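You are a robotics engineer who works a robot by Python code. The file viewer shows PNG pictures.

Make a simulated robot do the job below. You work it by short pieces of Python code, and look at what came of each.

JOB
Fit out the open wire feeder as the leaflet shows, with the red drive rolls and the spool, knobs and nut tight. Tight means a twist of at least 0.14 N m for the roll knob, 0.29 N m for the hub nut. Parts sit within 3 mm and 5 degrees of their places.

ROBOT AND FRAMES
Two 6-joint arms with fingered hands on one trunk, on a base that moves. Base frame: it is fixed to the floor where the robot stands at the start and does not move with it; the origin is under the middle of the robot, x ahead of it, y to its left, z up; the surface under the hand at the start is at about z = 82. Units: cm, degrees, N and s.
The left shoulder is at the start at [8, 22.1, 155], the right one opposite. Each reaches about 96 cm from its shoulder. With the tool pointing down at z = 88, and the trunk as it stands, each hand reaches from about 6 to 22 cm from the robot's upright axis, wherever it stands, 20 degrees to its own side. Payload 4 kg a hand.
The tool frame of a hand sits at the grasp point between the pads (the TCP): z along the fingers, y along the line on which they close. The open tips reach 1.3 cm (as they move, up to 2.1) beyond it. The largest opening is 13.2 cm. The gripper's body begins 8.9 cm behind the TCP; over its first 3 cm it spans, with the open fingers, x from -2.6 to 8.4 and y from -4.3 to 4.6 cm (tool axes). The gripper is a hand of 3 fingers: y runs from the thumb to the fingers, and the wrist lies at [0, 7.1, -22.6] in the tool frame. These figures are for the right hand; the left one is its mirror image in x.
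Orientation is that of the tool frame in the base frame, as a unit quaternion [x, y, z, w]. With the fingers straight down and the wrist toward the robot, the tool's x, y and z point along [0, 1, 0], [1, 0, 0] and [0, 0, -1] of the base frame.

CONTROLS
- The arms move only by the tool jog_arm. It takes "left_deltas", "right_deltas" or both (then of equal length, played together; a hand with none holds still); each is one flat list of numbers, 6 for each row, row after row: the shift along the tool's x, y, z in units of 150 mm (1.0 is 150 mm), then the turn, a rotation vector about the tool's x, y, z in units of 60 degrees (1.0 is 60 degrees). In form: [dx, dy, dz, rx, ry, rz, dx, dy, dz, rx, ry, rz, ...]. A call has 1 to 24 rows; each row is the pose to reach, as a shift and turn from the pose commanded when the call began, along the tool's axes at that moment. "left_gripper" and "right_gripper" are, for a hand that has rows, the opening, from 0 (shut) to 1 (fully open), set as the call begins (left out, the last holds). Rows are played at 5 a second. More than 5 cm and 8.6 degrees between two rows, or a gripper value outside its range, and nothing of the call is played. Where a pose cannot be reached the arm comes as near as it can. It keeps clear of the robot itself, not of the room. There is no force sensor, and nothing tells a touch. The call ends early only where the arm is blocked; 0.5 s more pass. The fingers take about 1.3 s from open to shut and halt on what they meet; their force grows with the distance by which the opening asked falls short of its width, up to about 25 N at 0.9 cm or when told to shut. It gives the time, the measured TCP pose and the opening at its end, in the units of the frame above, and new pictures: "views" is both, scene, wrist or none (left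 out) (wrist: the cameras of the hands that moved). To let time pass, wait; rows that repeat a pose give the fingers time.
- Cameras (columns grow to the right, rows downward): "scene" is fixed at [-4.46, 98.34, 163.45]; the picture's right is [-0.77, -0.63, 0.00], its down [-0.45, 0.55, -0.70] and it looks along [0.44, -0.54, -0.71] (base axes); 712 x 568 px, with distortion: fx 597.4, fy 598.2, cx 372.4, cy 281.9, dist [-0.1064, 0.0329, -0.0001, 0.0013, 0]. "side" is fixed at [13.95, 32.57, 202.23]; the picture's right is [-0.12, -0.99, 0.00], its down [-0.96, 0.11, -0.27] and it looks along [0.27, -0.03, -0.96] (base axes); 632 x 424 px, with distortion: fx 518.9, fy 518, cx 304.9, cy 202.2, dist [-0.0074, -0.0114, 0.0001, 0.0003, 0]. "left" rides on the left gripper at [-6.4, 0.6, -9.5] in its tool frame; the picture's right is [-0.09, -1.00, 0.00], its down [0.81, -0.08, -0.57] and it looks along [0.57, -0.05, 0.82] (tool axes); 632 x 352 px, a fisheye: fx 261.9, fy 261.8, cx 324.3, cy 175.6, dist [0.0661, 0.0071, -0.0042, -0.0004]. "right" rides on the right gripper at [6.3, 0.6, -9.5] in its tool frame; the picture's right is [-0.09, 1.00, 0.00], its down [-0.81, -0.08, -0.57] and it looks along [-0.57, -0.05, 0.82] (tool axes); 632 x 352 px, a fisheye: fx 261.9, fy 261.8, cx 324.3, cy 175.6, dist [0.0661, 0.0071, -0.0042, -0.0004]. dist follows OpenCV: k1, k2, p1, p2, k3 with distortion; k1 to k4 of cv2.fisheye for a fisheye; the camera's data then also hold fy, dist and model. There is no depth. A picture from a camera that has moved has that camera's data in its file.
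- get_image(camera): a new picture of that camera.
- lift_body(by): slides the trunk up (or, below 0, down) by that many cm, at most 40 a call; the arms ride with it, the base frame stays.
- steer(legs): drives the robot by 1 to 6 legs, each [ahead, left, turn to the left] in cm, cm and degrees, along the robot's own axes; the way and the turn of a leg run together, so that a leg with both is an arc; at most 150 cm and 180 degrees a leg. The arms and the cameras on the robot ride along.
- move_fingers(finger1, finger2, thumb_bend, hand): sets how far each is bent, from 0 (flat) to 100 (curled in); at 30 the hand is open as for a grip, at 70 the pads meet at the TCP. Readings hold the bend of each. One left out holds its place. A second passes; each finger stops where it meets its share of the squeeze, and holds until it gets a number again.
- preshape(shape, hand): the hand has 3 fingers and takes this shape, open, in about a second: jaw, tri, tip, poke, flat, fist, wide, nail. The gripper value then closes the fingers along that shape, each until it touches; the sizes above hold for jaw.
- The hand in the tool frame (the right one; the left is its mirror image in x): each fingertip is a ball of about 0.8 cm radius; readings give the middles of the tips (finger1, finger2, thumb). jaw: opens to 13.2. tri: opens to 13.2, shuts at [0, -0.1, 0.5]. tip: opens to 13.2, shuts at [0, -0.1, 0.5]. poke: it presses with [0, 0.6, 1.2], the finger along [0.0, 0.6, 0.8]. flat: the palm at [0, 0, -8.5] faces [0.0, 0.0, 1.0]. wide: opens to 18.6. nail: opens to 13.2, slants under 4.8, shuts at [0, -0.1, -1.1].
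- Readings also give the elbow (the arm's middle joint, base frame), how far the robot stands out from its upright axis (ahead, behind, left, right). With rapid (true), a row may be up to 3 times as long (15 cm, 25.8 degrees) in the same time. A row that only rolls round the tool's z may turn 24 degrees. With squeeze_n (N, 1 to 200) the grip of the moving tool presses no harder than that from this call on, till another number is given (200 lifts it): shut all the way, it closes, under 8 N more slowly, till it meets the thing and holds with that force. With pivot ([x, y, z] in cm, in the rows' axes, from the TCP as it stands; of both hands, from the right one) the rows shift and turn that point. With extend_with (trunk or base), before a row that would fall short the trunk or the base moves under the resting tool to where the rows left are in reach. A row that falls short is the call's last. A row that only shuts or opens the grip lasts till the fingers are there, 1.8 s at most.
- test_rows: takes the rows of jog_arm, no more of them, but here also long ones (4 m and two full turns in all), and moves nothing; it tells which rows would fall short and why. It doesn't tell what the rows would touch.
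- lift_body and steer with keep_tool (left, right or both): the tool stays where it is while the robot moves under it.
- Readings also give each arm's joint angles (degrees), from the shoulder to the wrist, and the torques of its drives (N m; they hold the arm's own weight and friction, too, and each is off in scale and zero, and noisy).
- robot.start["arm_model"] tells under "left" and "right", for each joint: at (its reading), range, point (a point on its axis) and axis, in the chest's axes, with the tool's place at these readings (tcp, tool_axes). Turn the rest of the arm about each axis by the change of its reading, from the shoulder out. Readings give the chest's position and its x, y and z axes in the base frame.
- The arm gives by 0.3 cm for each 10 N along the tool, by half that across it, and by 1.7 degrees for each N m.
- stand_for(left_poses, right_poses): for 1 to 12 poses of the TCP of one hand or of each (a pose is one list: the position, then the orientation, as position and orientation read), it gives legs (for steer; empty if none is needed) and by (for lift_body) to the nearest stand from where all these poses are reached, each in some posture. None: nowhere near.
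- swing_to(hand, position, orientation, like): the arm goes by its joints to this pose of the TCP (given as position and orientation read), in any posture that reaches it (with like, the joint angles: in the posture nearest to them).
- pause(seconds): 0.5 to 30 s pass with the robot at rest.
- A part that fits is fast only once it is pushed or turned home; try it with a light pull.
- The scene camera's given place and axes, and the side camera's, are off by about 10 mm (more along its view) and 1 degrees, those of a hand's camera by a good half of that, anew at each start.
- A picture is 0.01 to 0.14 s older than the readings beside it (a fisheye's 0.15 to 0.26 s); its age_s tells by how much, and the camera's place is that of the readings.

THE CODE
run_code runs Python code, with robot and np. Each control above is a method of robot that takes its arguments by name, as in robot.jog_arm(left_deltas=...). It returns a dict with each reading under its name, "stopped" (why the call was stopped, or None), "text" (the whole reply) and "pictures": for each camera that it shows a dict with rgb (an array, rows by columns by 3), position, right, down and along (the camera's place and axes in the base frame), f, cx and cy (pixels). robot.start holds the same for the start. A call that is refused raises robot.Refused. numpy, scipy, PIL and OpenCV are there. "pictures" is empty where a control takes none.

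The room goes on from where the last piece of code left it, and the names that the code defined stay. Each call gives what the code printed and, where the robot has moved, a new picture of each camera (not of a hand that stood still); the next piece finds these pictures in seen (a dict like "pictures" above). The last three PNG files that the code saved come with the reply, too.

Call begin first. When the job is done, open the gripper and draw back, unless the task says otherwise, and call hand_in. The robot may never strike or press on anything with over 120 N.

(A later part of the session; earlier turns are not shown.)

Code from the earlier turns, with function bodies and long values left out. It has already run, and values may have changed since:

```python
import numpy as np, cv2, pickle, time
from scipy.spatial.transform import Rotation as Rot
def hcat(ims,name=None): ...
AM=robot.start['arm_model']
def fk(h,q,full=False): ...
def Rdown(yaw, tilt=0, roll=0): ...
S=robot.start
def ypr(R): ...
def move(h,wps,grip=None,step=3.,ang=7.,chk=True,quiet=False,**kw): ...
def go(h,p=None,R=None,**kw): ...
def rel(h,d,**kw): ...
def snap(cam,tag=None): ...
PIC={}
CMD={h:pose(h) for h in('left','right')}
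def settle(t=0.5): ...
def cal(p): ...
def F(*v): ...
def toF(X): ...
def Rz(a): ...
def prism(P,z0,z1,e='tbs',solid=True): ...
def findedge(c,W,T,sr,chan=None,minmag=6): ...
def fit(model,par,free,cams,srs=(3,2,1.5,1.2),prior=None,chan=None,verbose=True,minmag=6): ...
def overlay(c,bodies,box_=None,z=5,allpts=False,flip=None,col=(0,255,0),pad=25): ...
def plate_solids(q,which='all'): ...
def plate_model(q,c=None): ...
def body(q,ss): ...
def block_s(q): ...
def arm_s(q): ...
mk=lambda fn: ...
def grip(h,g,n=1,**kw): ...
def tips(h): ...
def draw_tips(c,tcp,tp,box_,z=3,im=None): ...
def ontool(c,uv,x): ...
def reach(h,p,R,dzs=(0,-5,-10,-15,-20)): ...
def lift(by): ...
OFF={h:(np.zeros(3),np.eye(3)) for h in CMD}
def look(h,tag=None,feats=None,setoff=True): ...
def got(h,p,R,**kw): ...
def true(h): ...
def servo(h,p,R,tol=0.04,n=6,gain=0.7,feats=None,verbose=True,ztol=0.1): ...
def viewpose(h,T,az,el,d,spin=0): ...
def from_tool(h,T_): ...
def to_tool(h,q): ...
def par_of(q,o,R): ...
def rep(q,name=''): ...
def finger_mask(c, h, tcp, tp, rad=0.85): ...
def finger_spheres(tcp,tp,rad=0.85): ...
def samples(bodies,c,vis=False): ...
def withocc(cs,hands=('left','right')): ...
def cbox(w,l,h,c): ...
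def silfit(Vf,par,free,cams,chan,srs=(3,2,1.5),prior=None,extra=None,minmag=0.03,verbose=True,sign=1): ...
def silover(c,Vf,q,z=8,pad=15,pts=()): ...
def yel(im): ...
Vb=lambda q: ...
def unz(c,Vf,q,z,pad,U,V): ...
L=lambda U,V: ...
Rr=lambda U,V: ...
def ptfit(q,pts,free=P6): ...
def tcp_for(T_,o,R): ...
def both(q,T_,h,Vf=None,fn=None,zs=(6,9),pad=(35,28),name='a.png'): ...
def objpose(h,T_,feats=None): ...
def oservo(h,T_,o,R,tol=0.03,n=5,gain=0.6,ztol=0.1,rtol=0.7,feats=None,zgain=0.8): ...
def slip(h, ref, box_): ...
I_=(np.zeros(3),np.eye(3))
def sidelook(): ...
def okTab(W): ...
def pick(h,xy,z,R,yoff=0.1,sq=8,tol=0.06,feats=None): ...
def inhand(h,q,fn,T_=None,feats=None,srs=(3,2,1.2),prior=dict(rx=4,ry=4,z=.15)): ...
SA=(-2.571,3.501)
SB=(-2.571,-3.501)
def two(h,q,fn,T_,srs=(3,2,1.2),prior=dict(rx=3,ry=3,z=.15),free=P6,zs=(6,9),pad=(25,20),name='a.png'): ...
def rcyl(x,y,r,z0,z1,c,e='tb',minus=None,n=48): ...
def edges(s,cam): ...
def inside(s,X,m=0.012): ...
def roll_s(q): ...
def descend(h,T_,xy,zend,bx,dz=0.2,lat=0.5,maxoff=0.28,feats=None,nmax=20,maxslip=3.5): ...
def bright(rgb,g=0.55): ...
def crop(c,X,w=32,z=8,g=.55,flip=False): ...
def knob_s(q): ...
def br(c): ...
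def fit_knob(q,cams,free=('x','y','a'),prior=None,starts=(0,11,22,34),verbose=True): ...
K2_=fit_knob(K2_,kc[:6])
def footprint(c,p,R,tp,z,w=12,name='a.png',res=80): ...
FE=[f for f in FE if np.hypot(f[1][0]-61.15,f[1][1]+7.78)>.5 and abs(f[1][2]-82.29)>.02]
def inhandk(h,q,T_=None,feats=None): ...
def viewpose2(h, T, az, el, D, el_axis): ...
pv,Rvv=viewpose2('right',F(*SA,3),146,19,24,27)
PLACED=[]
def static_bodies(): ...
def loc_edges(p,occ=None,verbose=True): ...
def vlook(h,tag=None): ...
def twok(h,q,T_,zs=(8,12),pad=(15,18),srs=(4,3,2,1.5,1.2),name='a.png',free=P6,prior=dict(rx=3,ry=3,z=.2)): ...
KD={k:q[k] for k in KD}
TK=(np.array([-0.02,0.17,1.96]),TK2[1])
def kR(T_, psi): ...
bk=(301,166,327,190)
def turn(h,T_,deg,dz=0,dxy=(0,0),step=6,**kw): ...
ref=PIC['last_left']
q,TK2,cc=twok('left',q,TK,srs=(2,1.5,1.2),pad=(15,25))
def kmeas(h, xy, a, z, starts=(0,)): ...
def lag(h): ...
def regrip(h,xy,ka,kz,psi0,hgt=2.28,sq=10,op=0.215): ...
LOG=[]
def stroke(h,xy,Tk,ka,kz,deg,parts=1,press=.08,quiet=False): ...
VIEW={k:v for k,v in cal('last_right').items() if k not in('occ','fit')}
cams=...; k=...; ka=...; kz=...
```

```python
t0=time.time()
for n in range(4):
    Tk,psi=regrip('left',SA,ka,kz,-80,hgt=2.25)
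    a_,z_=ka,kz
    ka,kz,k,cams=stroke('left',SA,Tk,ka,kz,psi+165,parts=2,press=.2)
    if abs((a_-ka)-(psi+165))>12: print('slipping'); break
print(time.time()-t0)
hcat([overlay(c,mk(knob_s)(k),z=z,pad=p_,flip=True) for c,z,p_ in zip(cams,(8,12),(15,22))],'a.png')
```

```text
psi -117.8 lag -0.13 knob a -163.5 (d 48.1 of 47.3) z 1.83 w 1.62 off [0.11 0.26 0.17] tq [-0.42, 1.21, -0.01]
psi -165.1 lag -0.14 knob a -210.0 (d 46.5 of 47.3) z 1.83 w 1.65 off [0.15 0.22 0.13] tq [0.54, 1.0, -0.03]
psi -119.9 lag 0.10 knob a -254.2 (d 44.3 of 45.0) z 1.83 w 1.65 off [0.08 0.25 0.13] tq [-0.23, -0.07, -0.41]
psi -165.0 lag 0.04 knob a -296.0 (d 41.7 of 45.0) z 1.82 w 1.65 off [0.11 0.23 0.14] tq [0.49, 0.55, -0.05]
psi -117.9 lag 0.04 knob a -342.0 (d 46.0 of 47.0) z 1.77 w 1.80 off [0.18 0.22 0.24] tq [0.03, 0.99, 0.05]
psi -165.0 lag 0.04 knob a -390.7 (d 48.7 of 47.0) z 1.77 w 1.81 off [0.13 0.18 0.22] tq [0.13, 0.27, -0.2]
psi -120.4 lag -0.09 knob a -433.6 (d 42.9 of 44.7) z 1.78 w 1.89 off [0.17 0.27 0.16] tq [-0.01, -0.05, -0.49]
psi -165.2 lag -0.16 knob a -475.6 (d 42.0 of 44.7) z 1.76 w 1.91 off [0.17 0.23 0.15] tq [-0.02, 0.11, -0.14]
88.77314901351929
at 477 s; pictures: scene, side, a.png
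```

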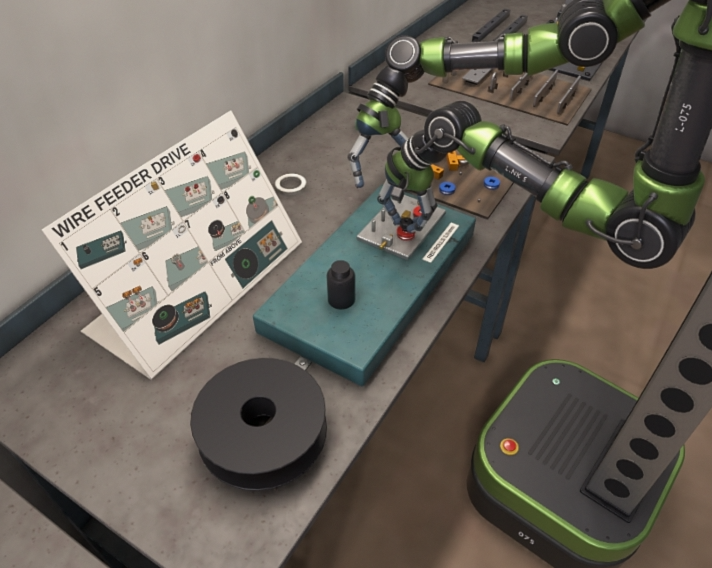

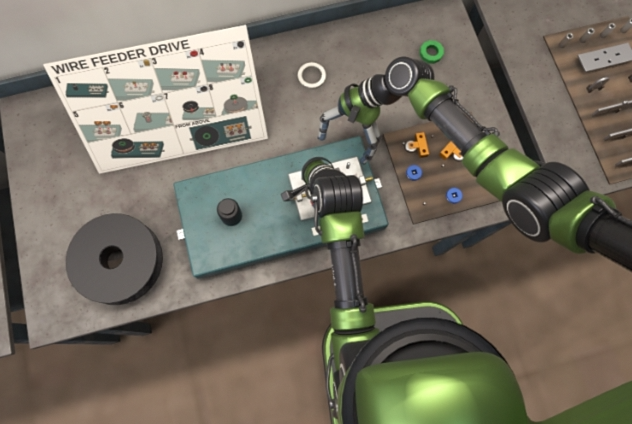

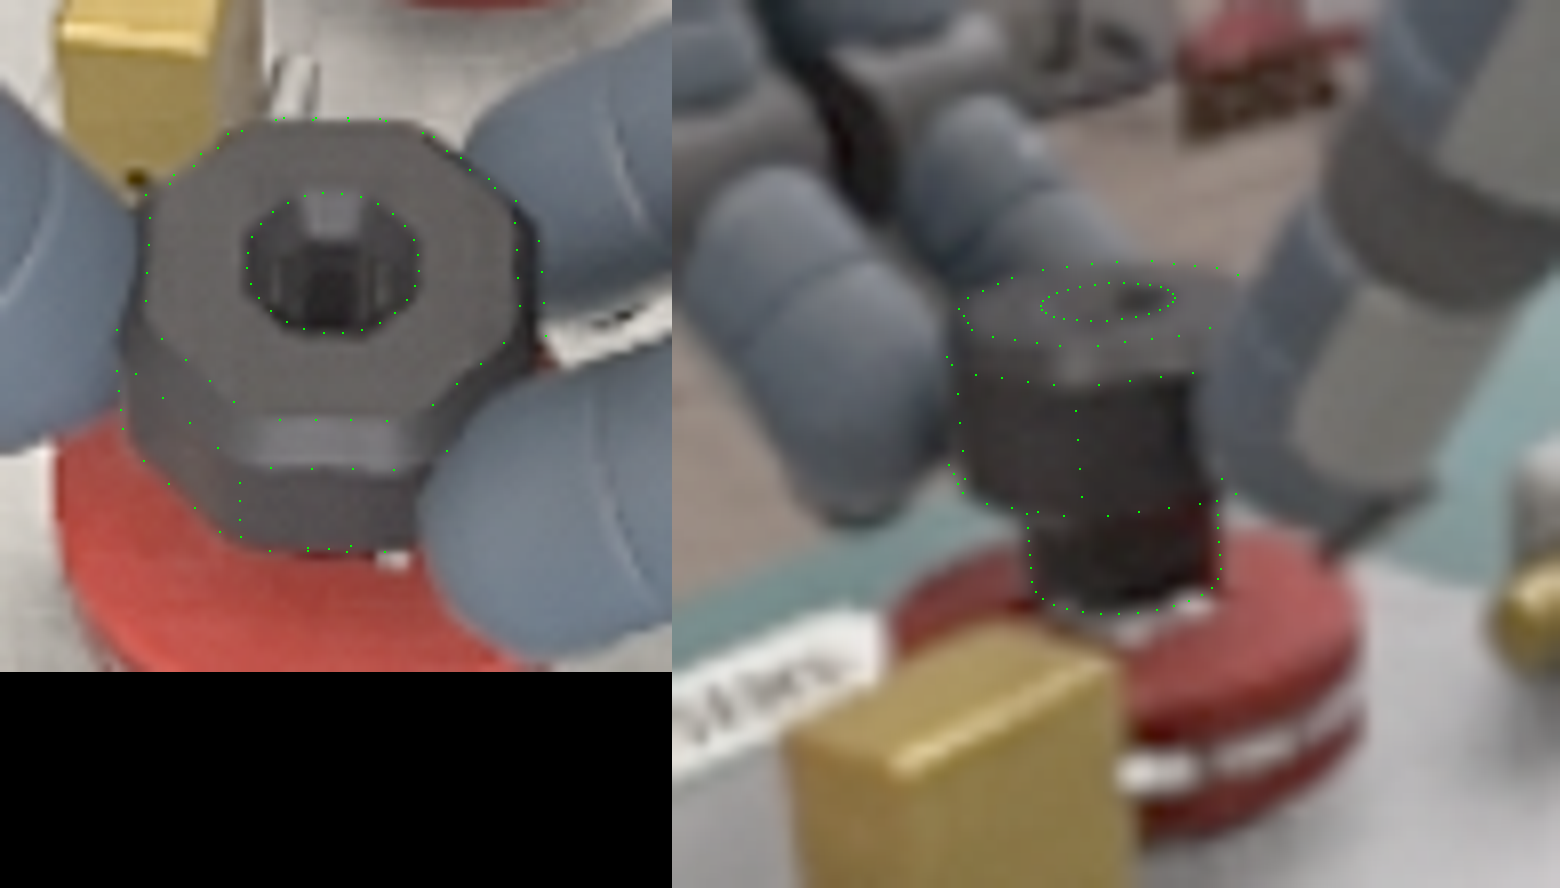

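```python
def rundown(h,xy,ka,kz,n,psi0,psi1,sq=7,hgt=2.22,press=.15):
    for i in range(n):
        Tk,psi=regrip(h,xy,ka,kz,psi0,hgt=hgt,sq=sq)
        a_=ka; deg=psi-psi1
        ka,kz,k,cams=stroke(h,xy,Tk,ka,kz,deg,parts=2 if deg>60 else 1,press=press)
        if abs((a_-ka)-deg)>8 or LOG[-1][2]>.35: print('resists'); break
    hcat([overlay(c,mk(knob_s)(k),z=z,pad=p_,flip=True) for c,z,p_ in zip(cams,(8,12),(15,22))],'a.png')
    return ka,kz,Tk
ka,kz,Tk=rundown('left',SA,ka,kz,8,-120,-165)
```

```text
psi -165.1 lag -0.15 knob a -523.0 (d 47.5 of 49.4) z 1.76 w 1.88 off [0.15 0.24 0.11] tq [-0.03, 0.13, -0.28]
psi -165.2 lag -0.17 knob a -568.8 (d 45.8 of 47.0) z 1.73 w 1.62 off [0.09 0.2  0.17] tq [0.19, 1.16, -0.04]
psi -165.0 lag -0.01 knob a -613.7 (d 44.9 of 46.2) z 1.73 w 1.64 off [0.18 0.14 0.11] tq [-0.51, 0.55, -0.37]
psi -165.0 lag 0.04 knob a -656.1 (d 42.4 of 46.3) z 1.74 w 1.63 off [0.25 0.24 0.25] tq [-0.28, 0.02, -0.41]
psi -165.0 lag 0.01 knob a -698.9 (d 42.7 of 48.9) z 1.72 w 1.86 off [0.15 0.21 0.15] tq [0.22, 0.16, -0.28]
psi -165.1 lag -0.08 knob a -747.9 (d 49.0 of 51.1) z 1.71 w 1.77 off [0.13 0.15 0.12] tq [-0.51, -0.14, -0.53]
psi -165.1 lag -0.09 knob a -795.2 (d 47.3 of 47.1) z 1.67 w 1.75 off [0.12 0.16 0.13] tq [0.2, 1.16, -0.19]
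psi -165.3 lag -0.30 knob a -834.9 (d 39.7 of 44.8) z 1.66 w 1.66 off [0.11 0.13 0.17] tq [-0.68, 0.42, -0.63]
at 556 s; pictures: scene, side, a.png
```

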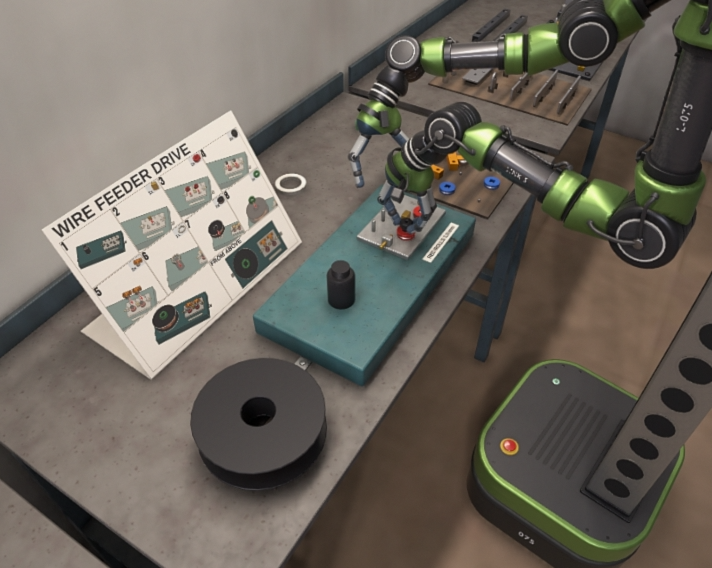

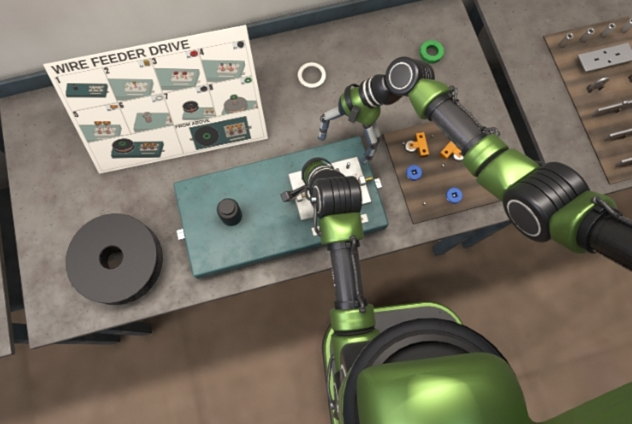

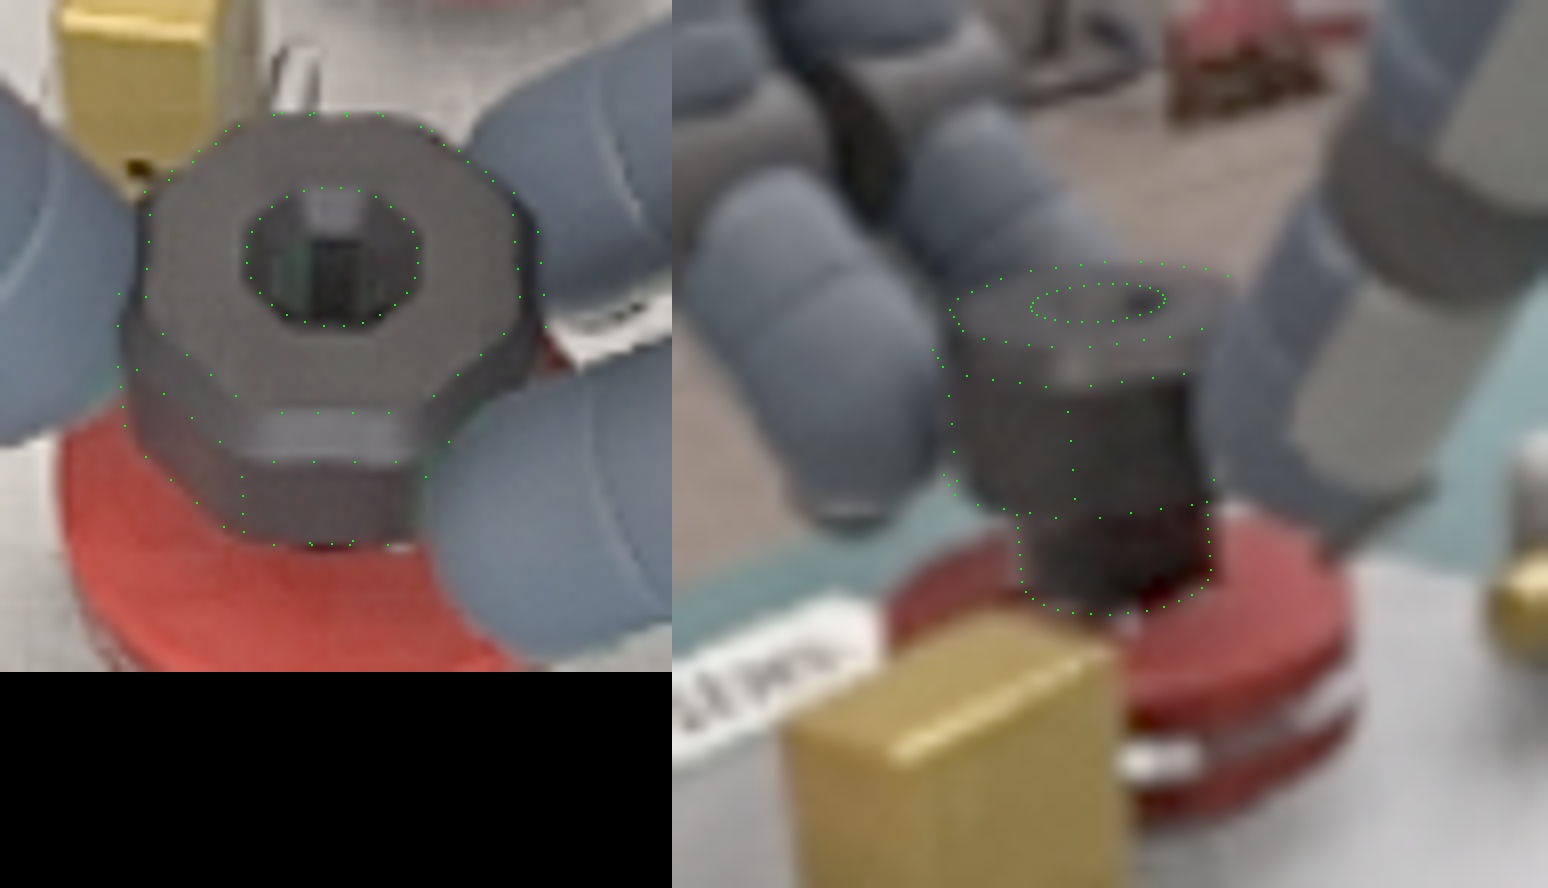

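```python
def stroke(h,xy,Tk,ka,kz,deg,parts=1,press=.08,stop=9):
    rel(h,[0,0,-press],quiet=True,chk=False); tot=0; res=False
    for i in range(parts):
        a,b,c=objpose(h,Tk); e=(F(*xy,0)-a)*.5
        turn(h,Tk,-deg/parts,dxy=e[:2]); settle()
        a0=ka; ka,kz,k,cams=kmeas(h,xy,ka-deg/parts,kz,starts=(0,8,16)); ka=a0-deg/parts+((ka-(a0-deg/parts)+15)%45-15)
        psi=ypr(true(h)[1])[0]; LOG.append((xy,psi,lag(h),ka,kz)); tot+=deg/parts-(a0-ka)
        print('psi %.1f lag %.2f knob a %.1f (d %.1f of %.1f) behind %.1f z %.2f w %.2f off'%(psi,lag(h),ka,a0-ka,deg/parts,tot,kz,S[h+'_gripper_width']),OFF[h][0],'tq',S[h+'_joint torques'][4:])
        if tot>stop: res=True; break
    return ka,kz,k,cams,res
def rundown(h,xy,ka,kz,n,psi0,psi1,sq=7,hgt=2.22,press=.12,part=16,stop=9):
    for i in range(n):
        Tk,psi=regrip(h,xy,ka,kz,psi0,hgt=hgt,sq=sq); deg=psi-psi1
        ka,kz,k,cams,res=stroke(h,xy,Tk,ka,kz,deg,parts=int(np.ceil(deg/part)),press=press,stop=stop)
        if res: print('resists'); break
    hcat([overlay(c,mk(knob_s)(k),z=z,pad=p_,flip=True) for c,z,p_ in zip(cams,(8,12),(15,22))],'a.png')
    return ka,kz,Tk
ka,kz,Tk=rundown('left',SA,ka,kz,5,-120,-165,part=18)
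```

```text
psi -131.5 lag 0.12 knob a -849.8 (d 14.9 of 16.7) behind 1.8 z 1.64 w 1.85 off [0.14 0.14 0.13] tq [-0.62, 0.6, -0.32]
psi -148.3 lag -0.01 knob a -866.4 (d 16.6 of 16.7) behind 1.9 z 1.64 w 1.84 off [0.16 0.17 0.12] tq [-0.47, 0.44, -0.33]
psi -165.1 lag -0.13 knob a -881.0 (d 14.6 of 16.7) behind 4.0 z 1.66 w 1.84 off [0.17 0.15 0.11] tq [-0.02, 0.16, -0.38]
psi -132.3 lag 0.05 knob a -897.4 (d 16.4 of 16.3) behind -0.1 z 1.64 w 1.84 off [0.11 0.16 0.12] tq [-0.84, -0.01, -0.57]
psi -148.4 lag 0.28 knob a -910.5 (d 13.1 of 16.3) behind 3.1 z 1.63 w 1.85 off [0.15 0.16 0.12] tq [-0.35, 0.91, -0.29]
psi -165.0 lag -0.02 knob a -912.1 (d 1.5 of 16.3) behind 17.9 z 1.64 w 1.77 off [0.22 0.03 0.12] tq [-1.18, 0.81, -0.76]
resists
at 577 s; pictures: scene, side, a.png
```

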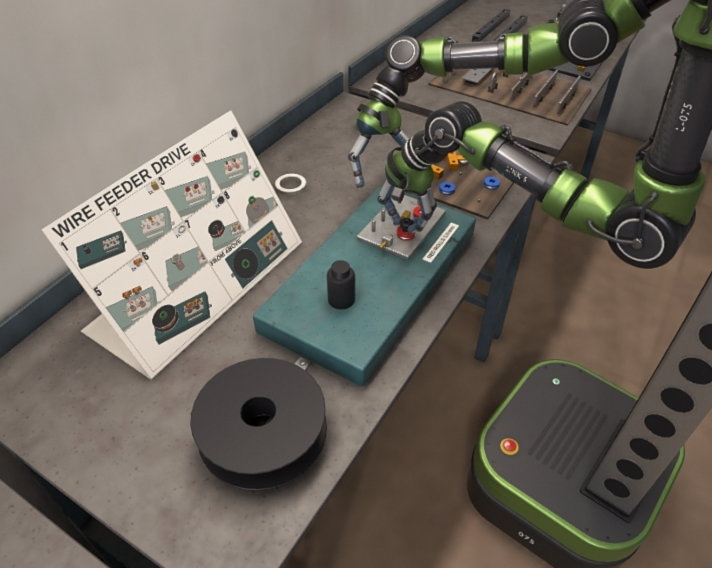

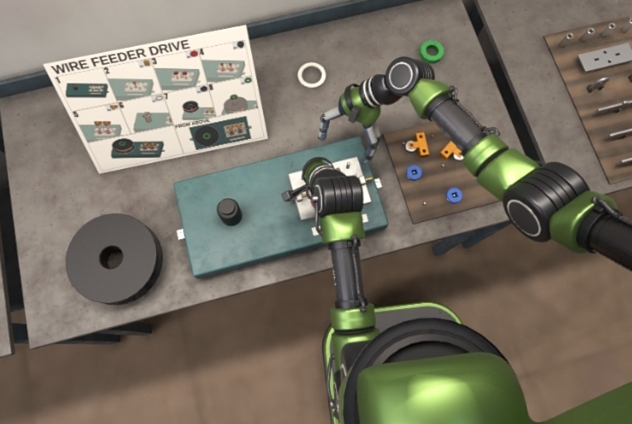

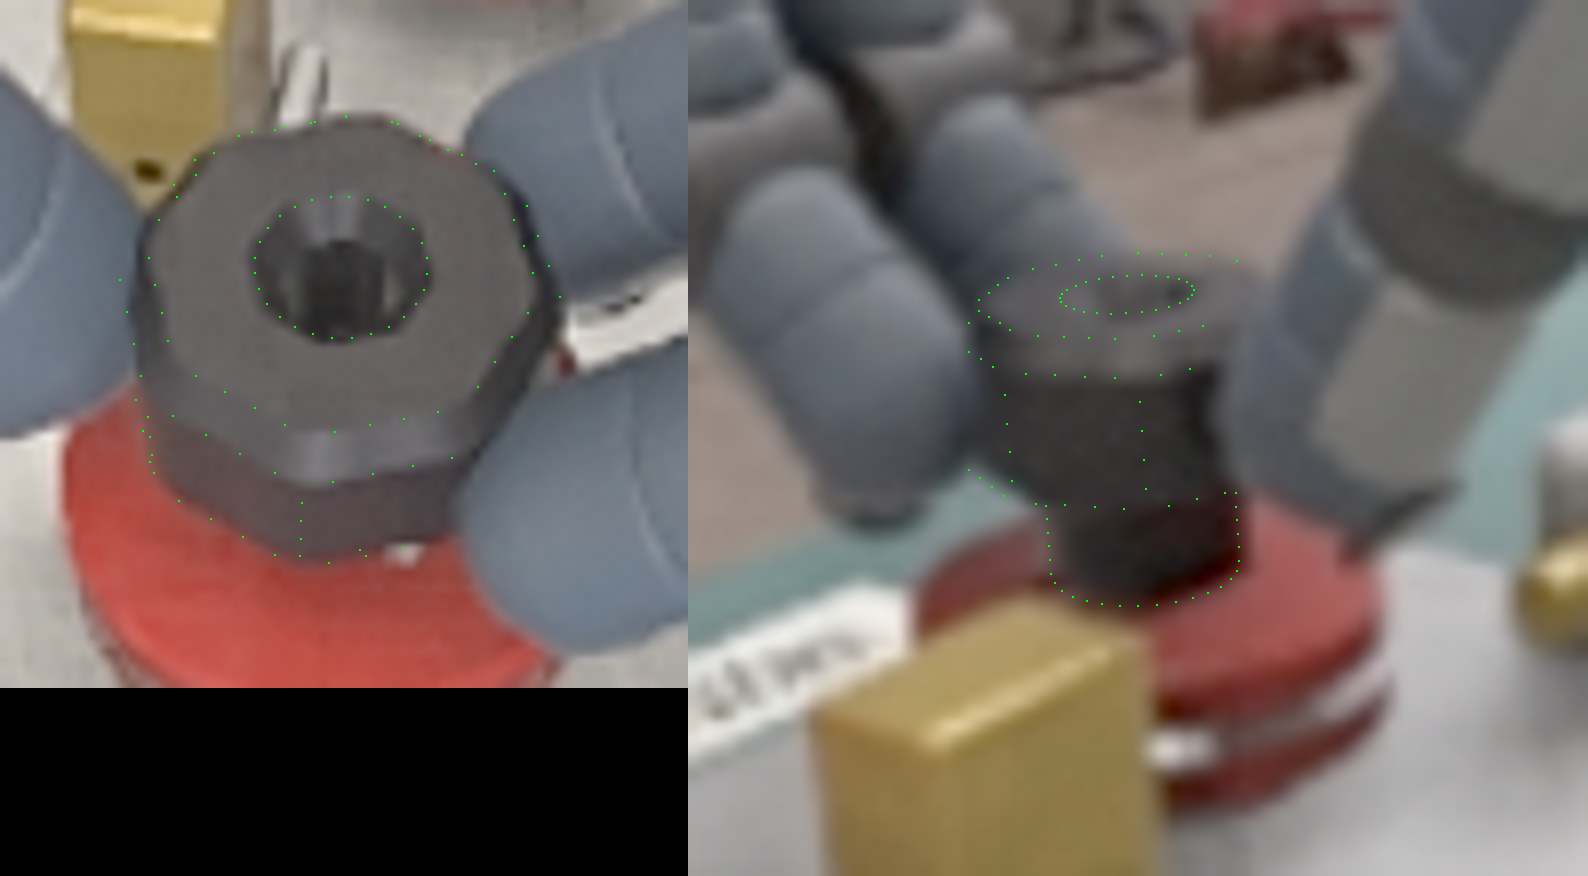

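```python
def wrist_axes(h,q=None):
    q=q if q is not None else S[h+'_joint angles']; m=AM[h]; R=np.eye(3); A=[]
    for i in range(7):
        a=np.array(m['axis'][i]); A.append(R@a)
        if a.any(): R=R@Rot.from_rotvec(a/np.linalg.norm(a)*np.radians(q[i]-m['at'][i])).as_matrix()
    Rt=fk(h,q)[1]; return np.array(A)[4:]@Rt   # in tool axes
def twist(h,tq,q=None,depth=0.6):
    Mw=np.linalg.solve(wrist_axes(h,q),np.array(tq)); r=np.array([0,-7.1,22.6+depth]); return Mw@r/r[2],Mw
def tqavg(h,n=8):
    T=[]
    for i in range(n): settle(); T.append(S[h+'_joint torques'])
    T=np.array(T); return T.mean(0),T.std(0)
m,s_=tqavg('left'); print(m,s_); print(wrist_axes('left'))
base=[(-0.33,0.01,-0.42),(-0.14,0.16,-0.38),(0.54,1.0,-0.03),(0.49,0.55,-0.05),(0.13,0.27,-0.2),(-0.02,0.11,-0.14),(-0.03,0.13,-0.28),(0.19,1.16,-0.04),(-0.51,0.55,-0.37),(-0.28,0.02,-0.41),(0.22,0.16,-0.28),(-0.51,-0.14,-0.53),(0.2,1.16,-0.19),(-0.68,0.42,-0.63),(-0.02,0.16,-0.38)]
b=np.array([twist('left',t)[0] for t in base]); print(b,b.mean(),b.std()); print('now',twist('left',m[4:])); tips('left')
```

```text
[ 4.46  5.21 -2.95  8.54 -1.2   0.85 -0.77] [0.18 0.16 0.36 0.3  0.07 0.05 0.05]
[[-0.25  0.95  0.17]
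 [ 0.96  0.22  0.19]
 [ 0.    0.64 -0.77]]
[0.35 0.4  0.39 0.34 0.33 0.17 0.33 0.27 0.27 0.36 0.45 0.38 0.45 0.49 0.46] 0.3631139520501528 0.08166342441094904
now (np.float64(0.47374296605781613), array([ 1.08, -1.01,  0.17]))
left jaw w 1.77 bend [64.0, 65.0, 65.0] tips [[-1.2, 1.67, 0.46], [1.25, 1.57, 0.46], [0.04, -1.69, 0.39]]
at 581 s; pictures: scene, side
```

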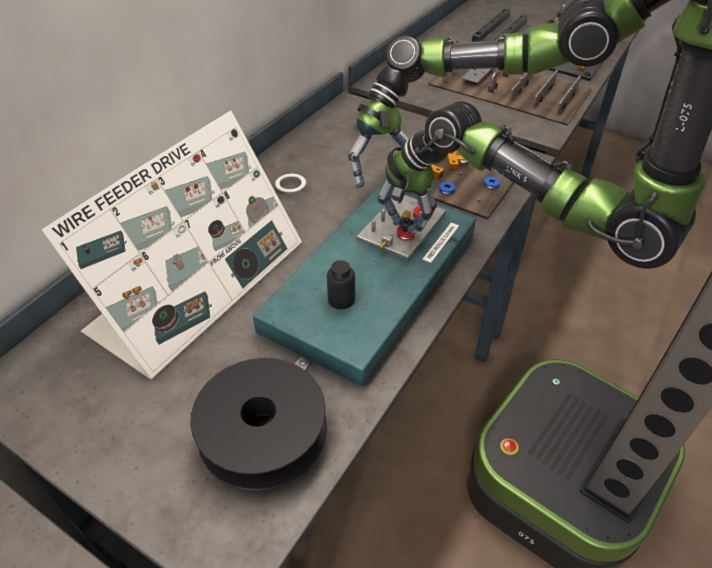

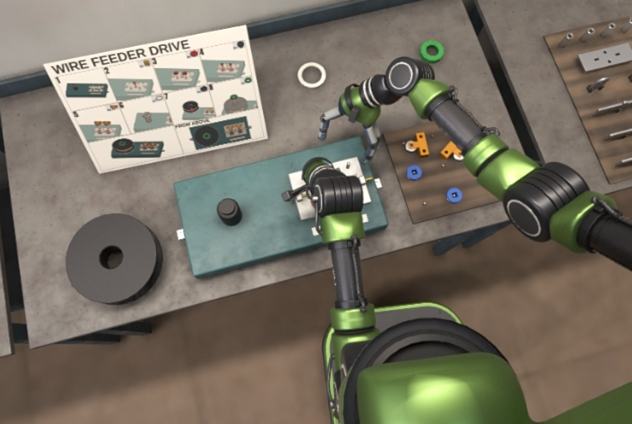

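```python
def tighten(h,xy,ka,kz,psi0,psi1,sq,target,hgt=2.1,stepd=5,nq=10,op=.215):
    # free-air baseline over the same yaws
    if S[h+'_gripper_width']<2.3: rel(h,[0,0,.1],quiet=True,chk=False); grip(h,op,n=1)
    psi=psi0; n=int(round((psi0-psi1)/stepd))
    Tk=(np.array([0,0.17,hgt]),Rdown(psi).T@Rz(ka)); p,R=tcp_for(Tk,F(*xy,kz+2.0),Rz(ka)); p=p-OFF[h][0]
    move(h,[(CMD[h][0]+[0,0,1.9],CMD[h][1]),(p,R)],quiet=True,ang=8); B=[]
    for i in range(n):
        turn(h,Tk,-stepd); B.append(twist(h,tqavg(h,5)[0][4:])[0])
    print('baseline',np.round(B,2)); co=np.polyfit(np.arange(n),B,1) if n>3 else [0,np.mean(B)]
    p,R=tcp_for(Tk,F(*xy,kz),Rz(ka)); p=p-OFF[h][0]
    move(h,[(p+[0,0,2],R),(p,R)],quiet=True,ang=8,step=.7); settle()
    for i in range(3):
        a,b,c=objpose(h,Tk); e=F(*xy,kz)-a
        if np.hypot(e[0],e[1])<.07 and abs(e[2])<.1: break
        go(h,CMD[h][0]+.7*e,quiet=True,chk=False); settle()
    grip(h,0.0,n=3,squeeze_n=sq); settle(); ka,kz,k,cams=kmeas(h,xy,ka,kz,starts=(0,)); print('gripped a %.1f'%ka,'w',S[h+'_gripper_width'])
    for i in range(n):
        a,b,c=objpose(h,Tk); e=(F(*xy,0)-a)*.3
        turn(h,Tk,-stepd,dxy=e[:2]); m,_=tqavg(h,nq); tw,Mw=twist(h,m[4:]); tw-=np.polyval(co,i)
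        ka,kz,k,cams=kmeas(h,xy,ka-1,kz,starts=(0,))
        print('psi %.1f lag %.2f knob %.1f z %.2f twist %.2f'%(ypr(true(h)[1])[0],lag(h),ka,kz,tw),'Mw',Mw,'w',S[h+'_gripper_width'])
        if tw>target: break
    hcat([overlay(c,mk(knob_s)(k),z=z,pad=p_,flip=True) for c,z,p_ in zip(cams,(8,12),(15,22))],'a.png')
    return ka,kz
ka,kz=tighten('left',SA,ka,kz,-138,-168,20,0.27)
```

```text
baseline [0.33 0.33 0.34 0.39 0.37 0.33]
gripped a -911.3 w 1.67
psi -142.6 lag 0.39 knob -913.8 z 1.67 twist 0.21 Mw [ 0.45 -0.44  0.41] w 1.64
psi -147.6 lag 0.40 knob -917.0 z 1.66 twist 0.25 Mw [ 0.47 -0.4   0.46] w 1.64
psi -152.8 lag 0.20 knob -921.5 z 1.66 twist 0.28 Mw [ 0.34 -0.31  0.52] w 1.64
at 627 s; pictures: scene, left, side, a.png
```

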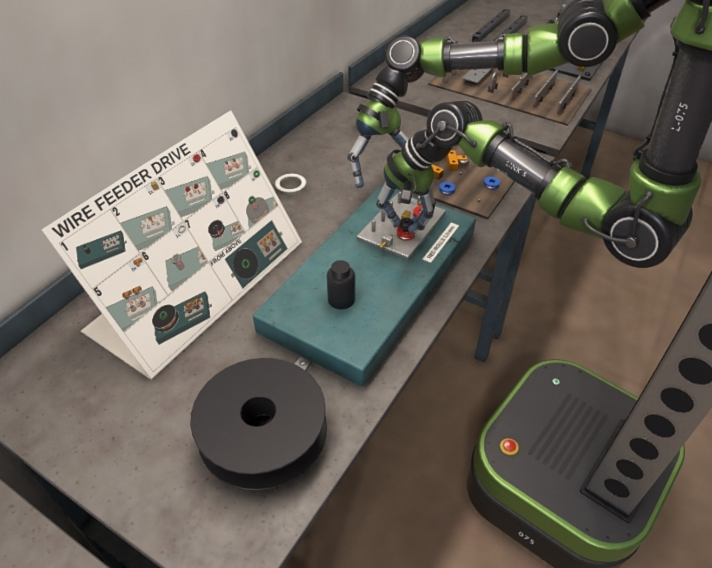

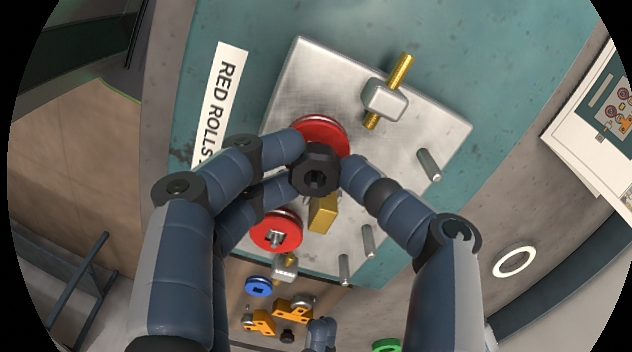

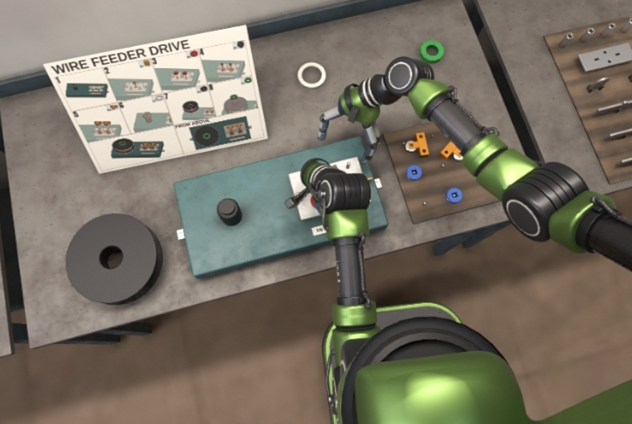

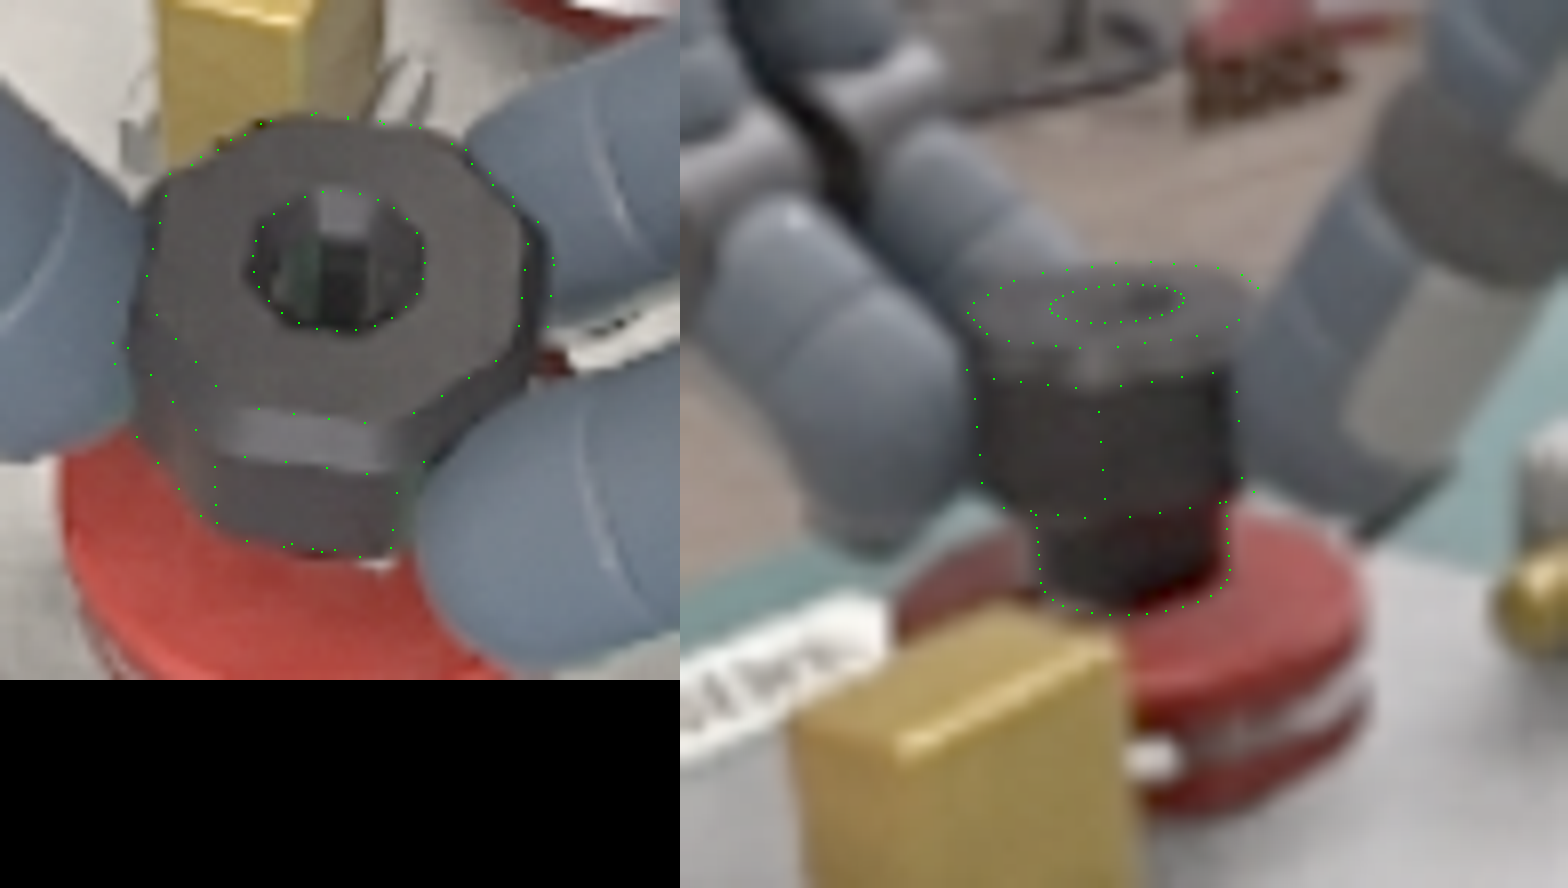

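```python
grip('left',.215,n=2); rel('left',[0,0,4],step=1); settle()
KA=kmeas('left',SA,ka,kz); print(KA[:2])
PLACED.append(body(KA[2],knob_s(KA[2])))
move('right',[(pv+[1,-8,5],Rvv),([56,-20,106],Rdown(-118,0,0)),([48,-48,112],Rdown(-130,0,15))])
yk=K2_['a']-180
reach('left',[K2_['x'],K2_['y'],84.8],Rdown(yk),(0,-5,-10,-15)); reach('left',[K2_['x'],K2_['y'],92],Rdown(yk),(0,-5,-10,-15))
reach('left',F(*SB,4),Rdown(-75),(0,-5,-10)); reach('left',F(*SB,4),Rdown(-175),(0,-5,-10))
```

```text
left t630.3 p [45.77 24.15 95.75] ypr [-153.09    0.08    0.35] w 3.01 | meas-cmd [ 0.02  0.13 -0.01] [-0.28 -0.23 -0.09] q [-2.1, -9.9, 0.0, 116.5, -19.1, -71.0, -150.6]
(np.float64(-920.9238677731561), np.float64(1.6366665051260583))
right t637.8 p [ 47.85 -48.27 111.9 ] ypr [-129.98   -0.07   14.94] w 9.16 | meas-cmd [-0.15 -0.27 -0.1 ] [-0.01  0.09  0.02] q [42.3, 14.2, 0.0, 116.4, 43.9, -110.4, 105.8]
left [ 62.3 -12.9  84.8] -127.0 0:- -5:- -10:- -15:[-39, 49, 38, -40, -89, -86]
left [ 62.3 -12.9  92. ] -127.0 0:- -5:[-39, 52, 27, -40, -83, -81] -10:[-39, 48, 43, -40, -92, -89] -15:[-39, 48, 52, -40, -99, -95]
left [46.8 17.2 92.1] -75.0 0:- -5:- -10:-
left [46.8 17.2 92.1] -175.0 0:[-10, -9, 109, -11, -62, -164] -5:[-10, -7, 116, -10, -70, -165] -10:[-10, -5, 123, -9, -79, -167]
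at 638 s; pictures: scene, right, left, side
```

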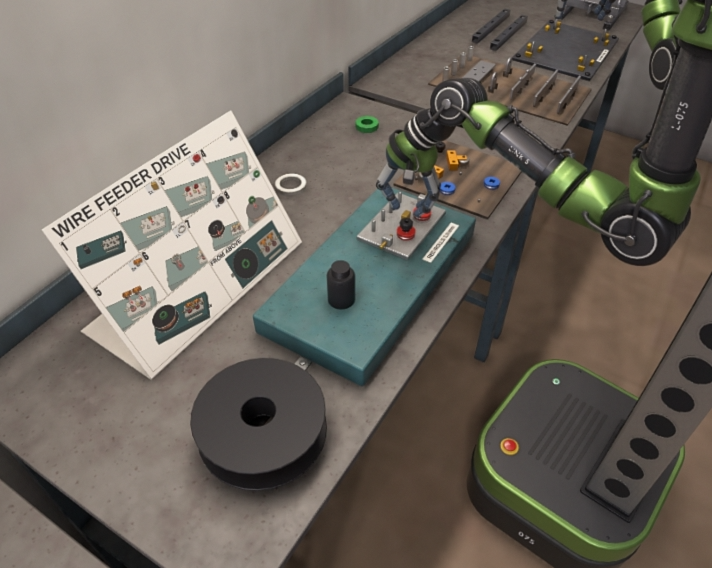

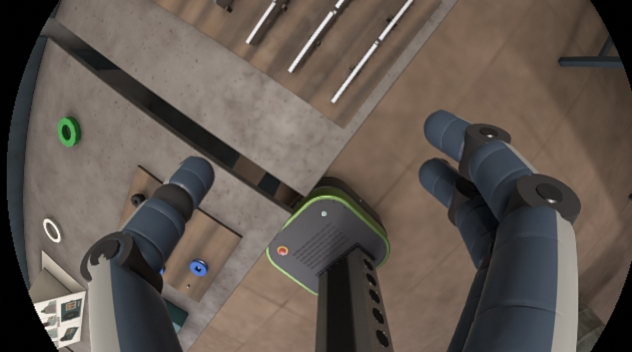

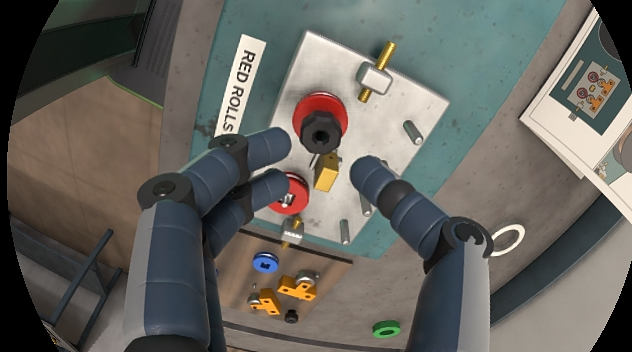

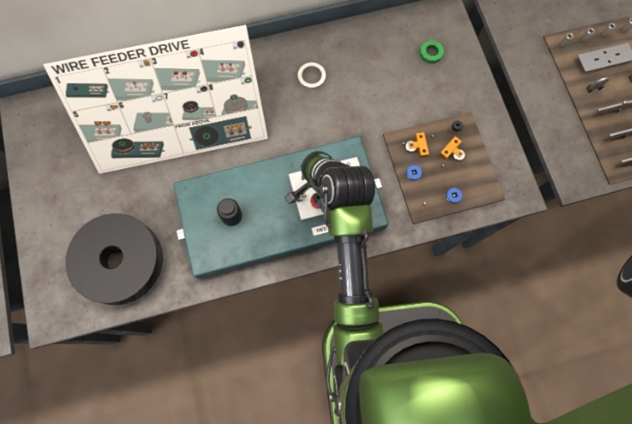

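```python
move('left',[([47,20,101],Rdown(-150)),([60,-9,108],Rdown(-135,0,5))],grip=.225)
lift(-15)
go('left',[K2_['x'],K2_['y'],87.2],Rdown(yk),step=1.5); settle()
FE=[f for f in FE if np.hypot(f[1][0]-52.68,f[1][1]+4.88)>.5]
c=look('left','tl4'); PIC['last_left']=PIC['tl4']
K2n=dict(K2_,**KD); K2n['z']=K2_['z']+K2_['h']-KD['h']
cc=withocc([br(c)],['left']); q=fit(mk(knob_s),K2n,['x','y','a'],cc,srs=(3,2.5,1.5,1.2),minmag=4); print(K2n)
overlay(cc[0],mk(knob_s)(q),z=6,pad=50).save('a.png')
```

```text
left t642.1 p [ 59.92  -8.7  108.18] ypr [-134.96    0.04    5.19] w 3.16 | meas-cmd [-0.08  0.3   0.18] [-0.11 -0.17  0.04] q [-37.2, 33.4, 0.0, 79.9, -39.6, -99.1, -107.4]
None [0.27, -0.28, 135.24] [-60.3, 23.7]
left t644.9 p [59.91 -8.79 93.19] ypr [-134.96    0.04    5.19] w 3.16 | meas-cmd [-0.09  0.21  0.19] [-0.11 -0.17  0.04] q [-37.2, 33.2, 0.0, 79.6, -39.5, -98.7, -107.1]
right t644.9 p [ 47.83 -48.42  96.75] ypr [-129.98   -0.07   14.94] w 9.16 | meas-cmd [-0.17 -0.42 -0.25] [-0.01  0.09  0.02] q [42.3, 13.7, 0.0, 116.2, 43.8, -109.9, 105.3]
left t646.4 p [ 62.32 -12.82  87.21] ypr [-127.09   -0.29   -0.14] w 3.16 | meas-cmd [0.03 0.06 0.01] [-0.15  0.29 -0.23] q [-39.0, 46.4, 0.0, 46.5, -39.9, -93.4, -90.4]
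loc n 6 med 0.09 corr [ 0.12 -0.09  0.02 -0.03  0.02  0.1 ]
  true tcp [ 62.39 -12.88  87.3 ] [-127.1    -0.18   -0.03] true-cmd [ 0.1 -0.   0.1]
fit n 114 med 0.23 x=62.303(0.005) y=-12.899(0.005) a=53.827(0.863)
{'x': np.float64(62.29076708803967), 'y': np.float64(-12.882398749544755), 'z': np.float64(82.72328047009022), 'a': np.float64(53.145984370196295), 'af': np.float64(2.437072685639959), 'h0': 0.98, 'h1': 1.95, 'af2': np.float64(2.0938617329080103), 'h': 2.18, 'hr': np.float64(0.4873203786910302), 'nr': np.float64(0.7096221894357532), 'rx': 0, 'ry': 0}
at 647 s; pictures: scene, right, left, side, a.png
```

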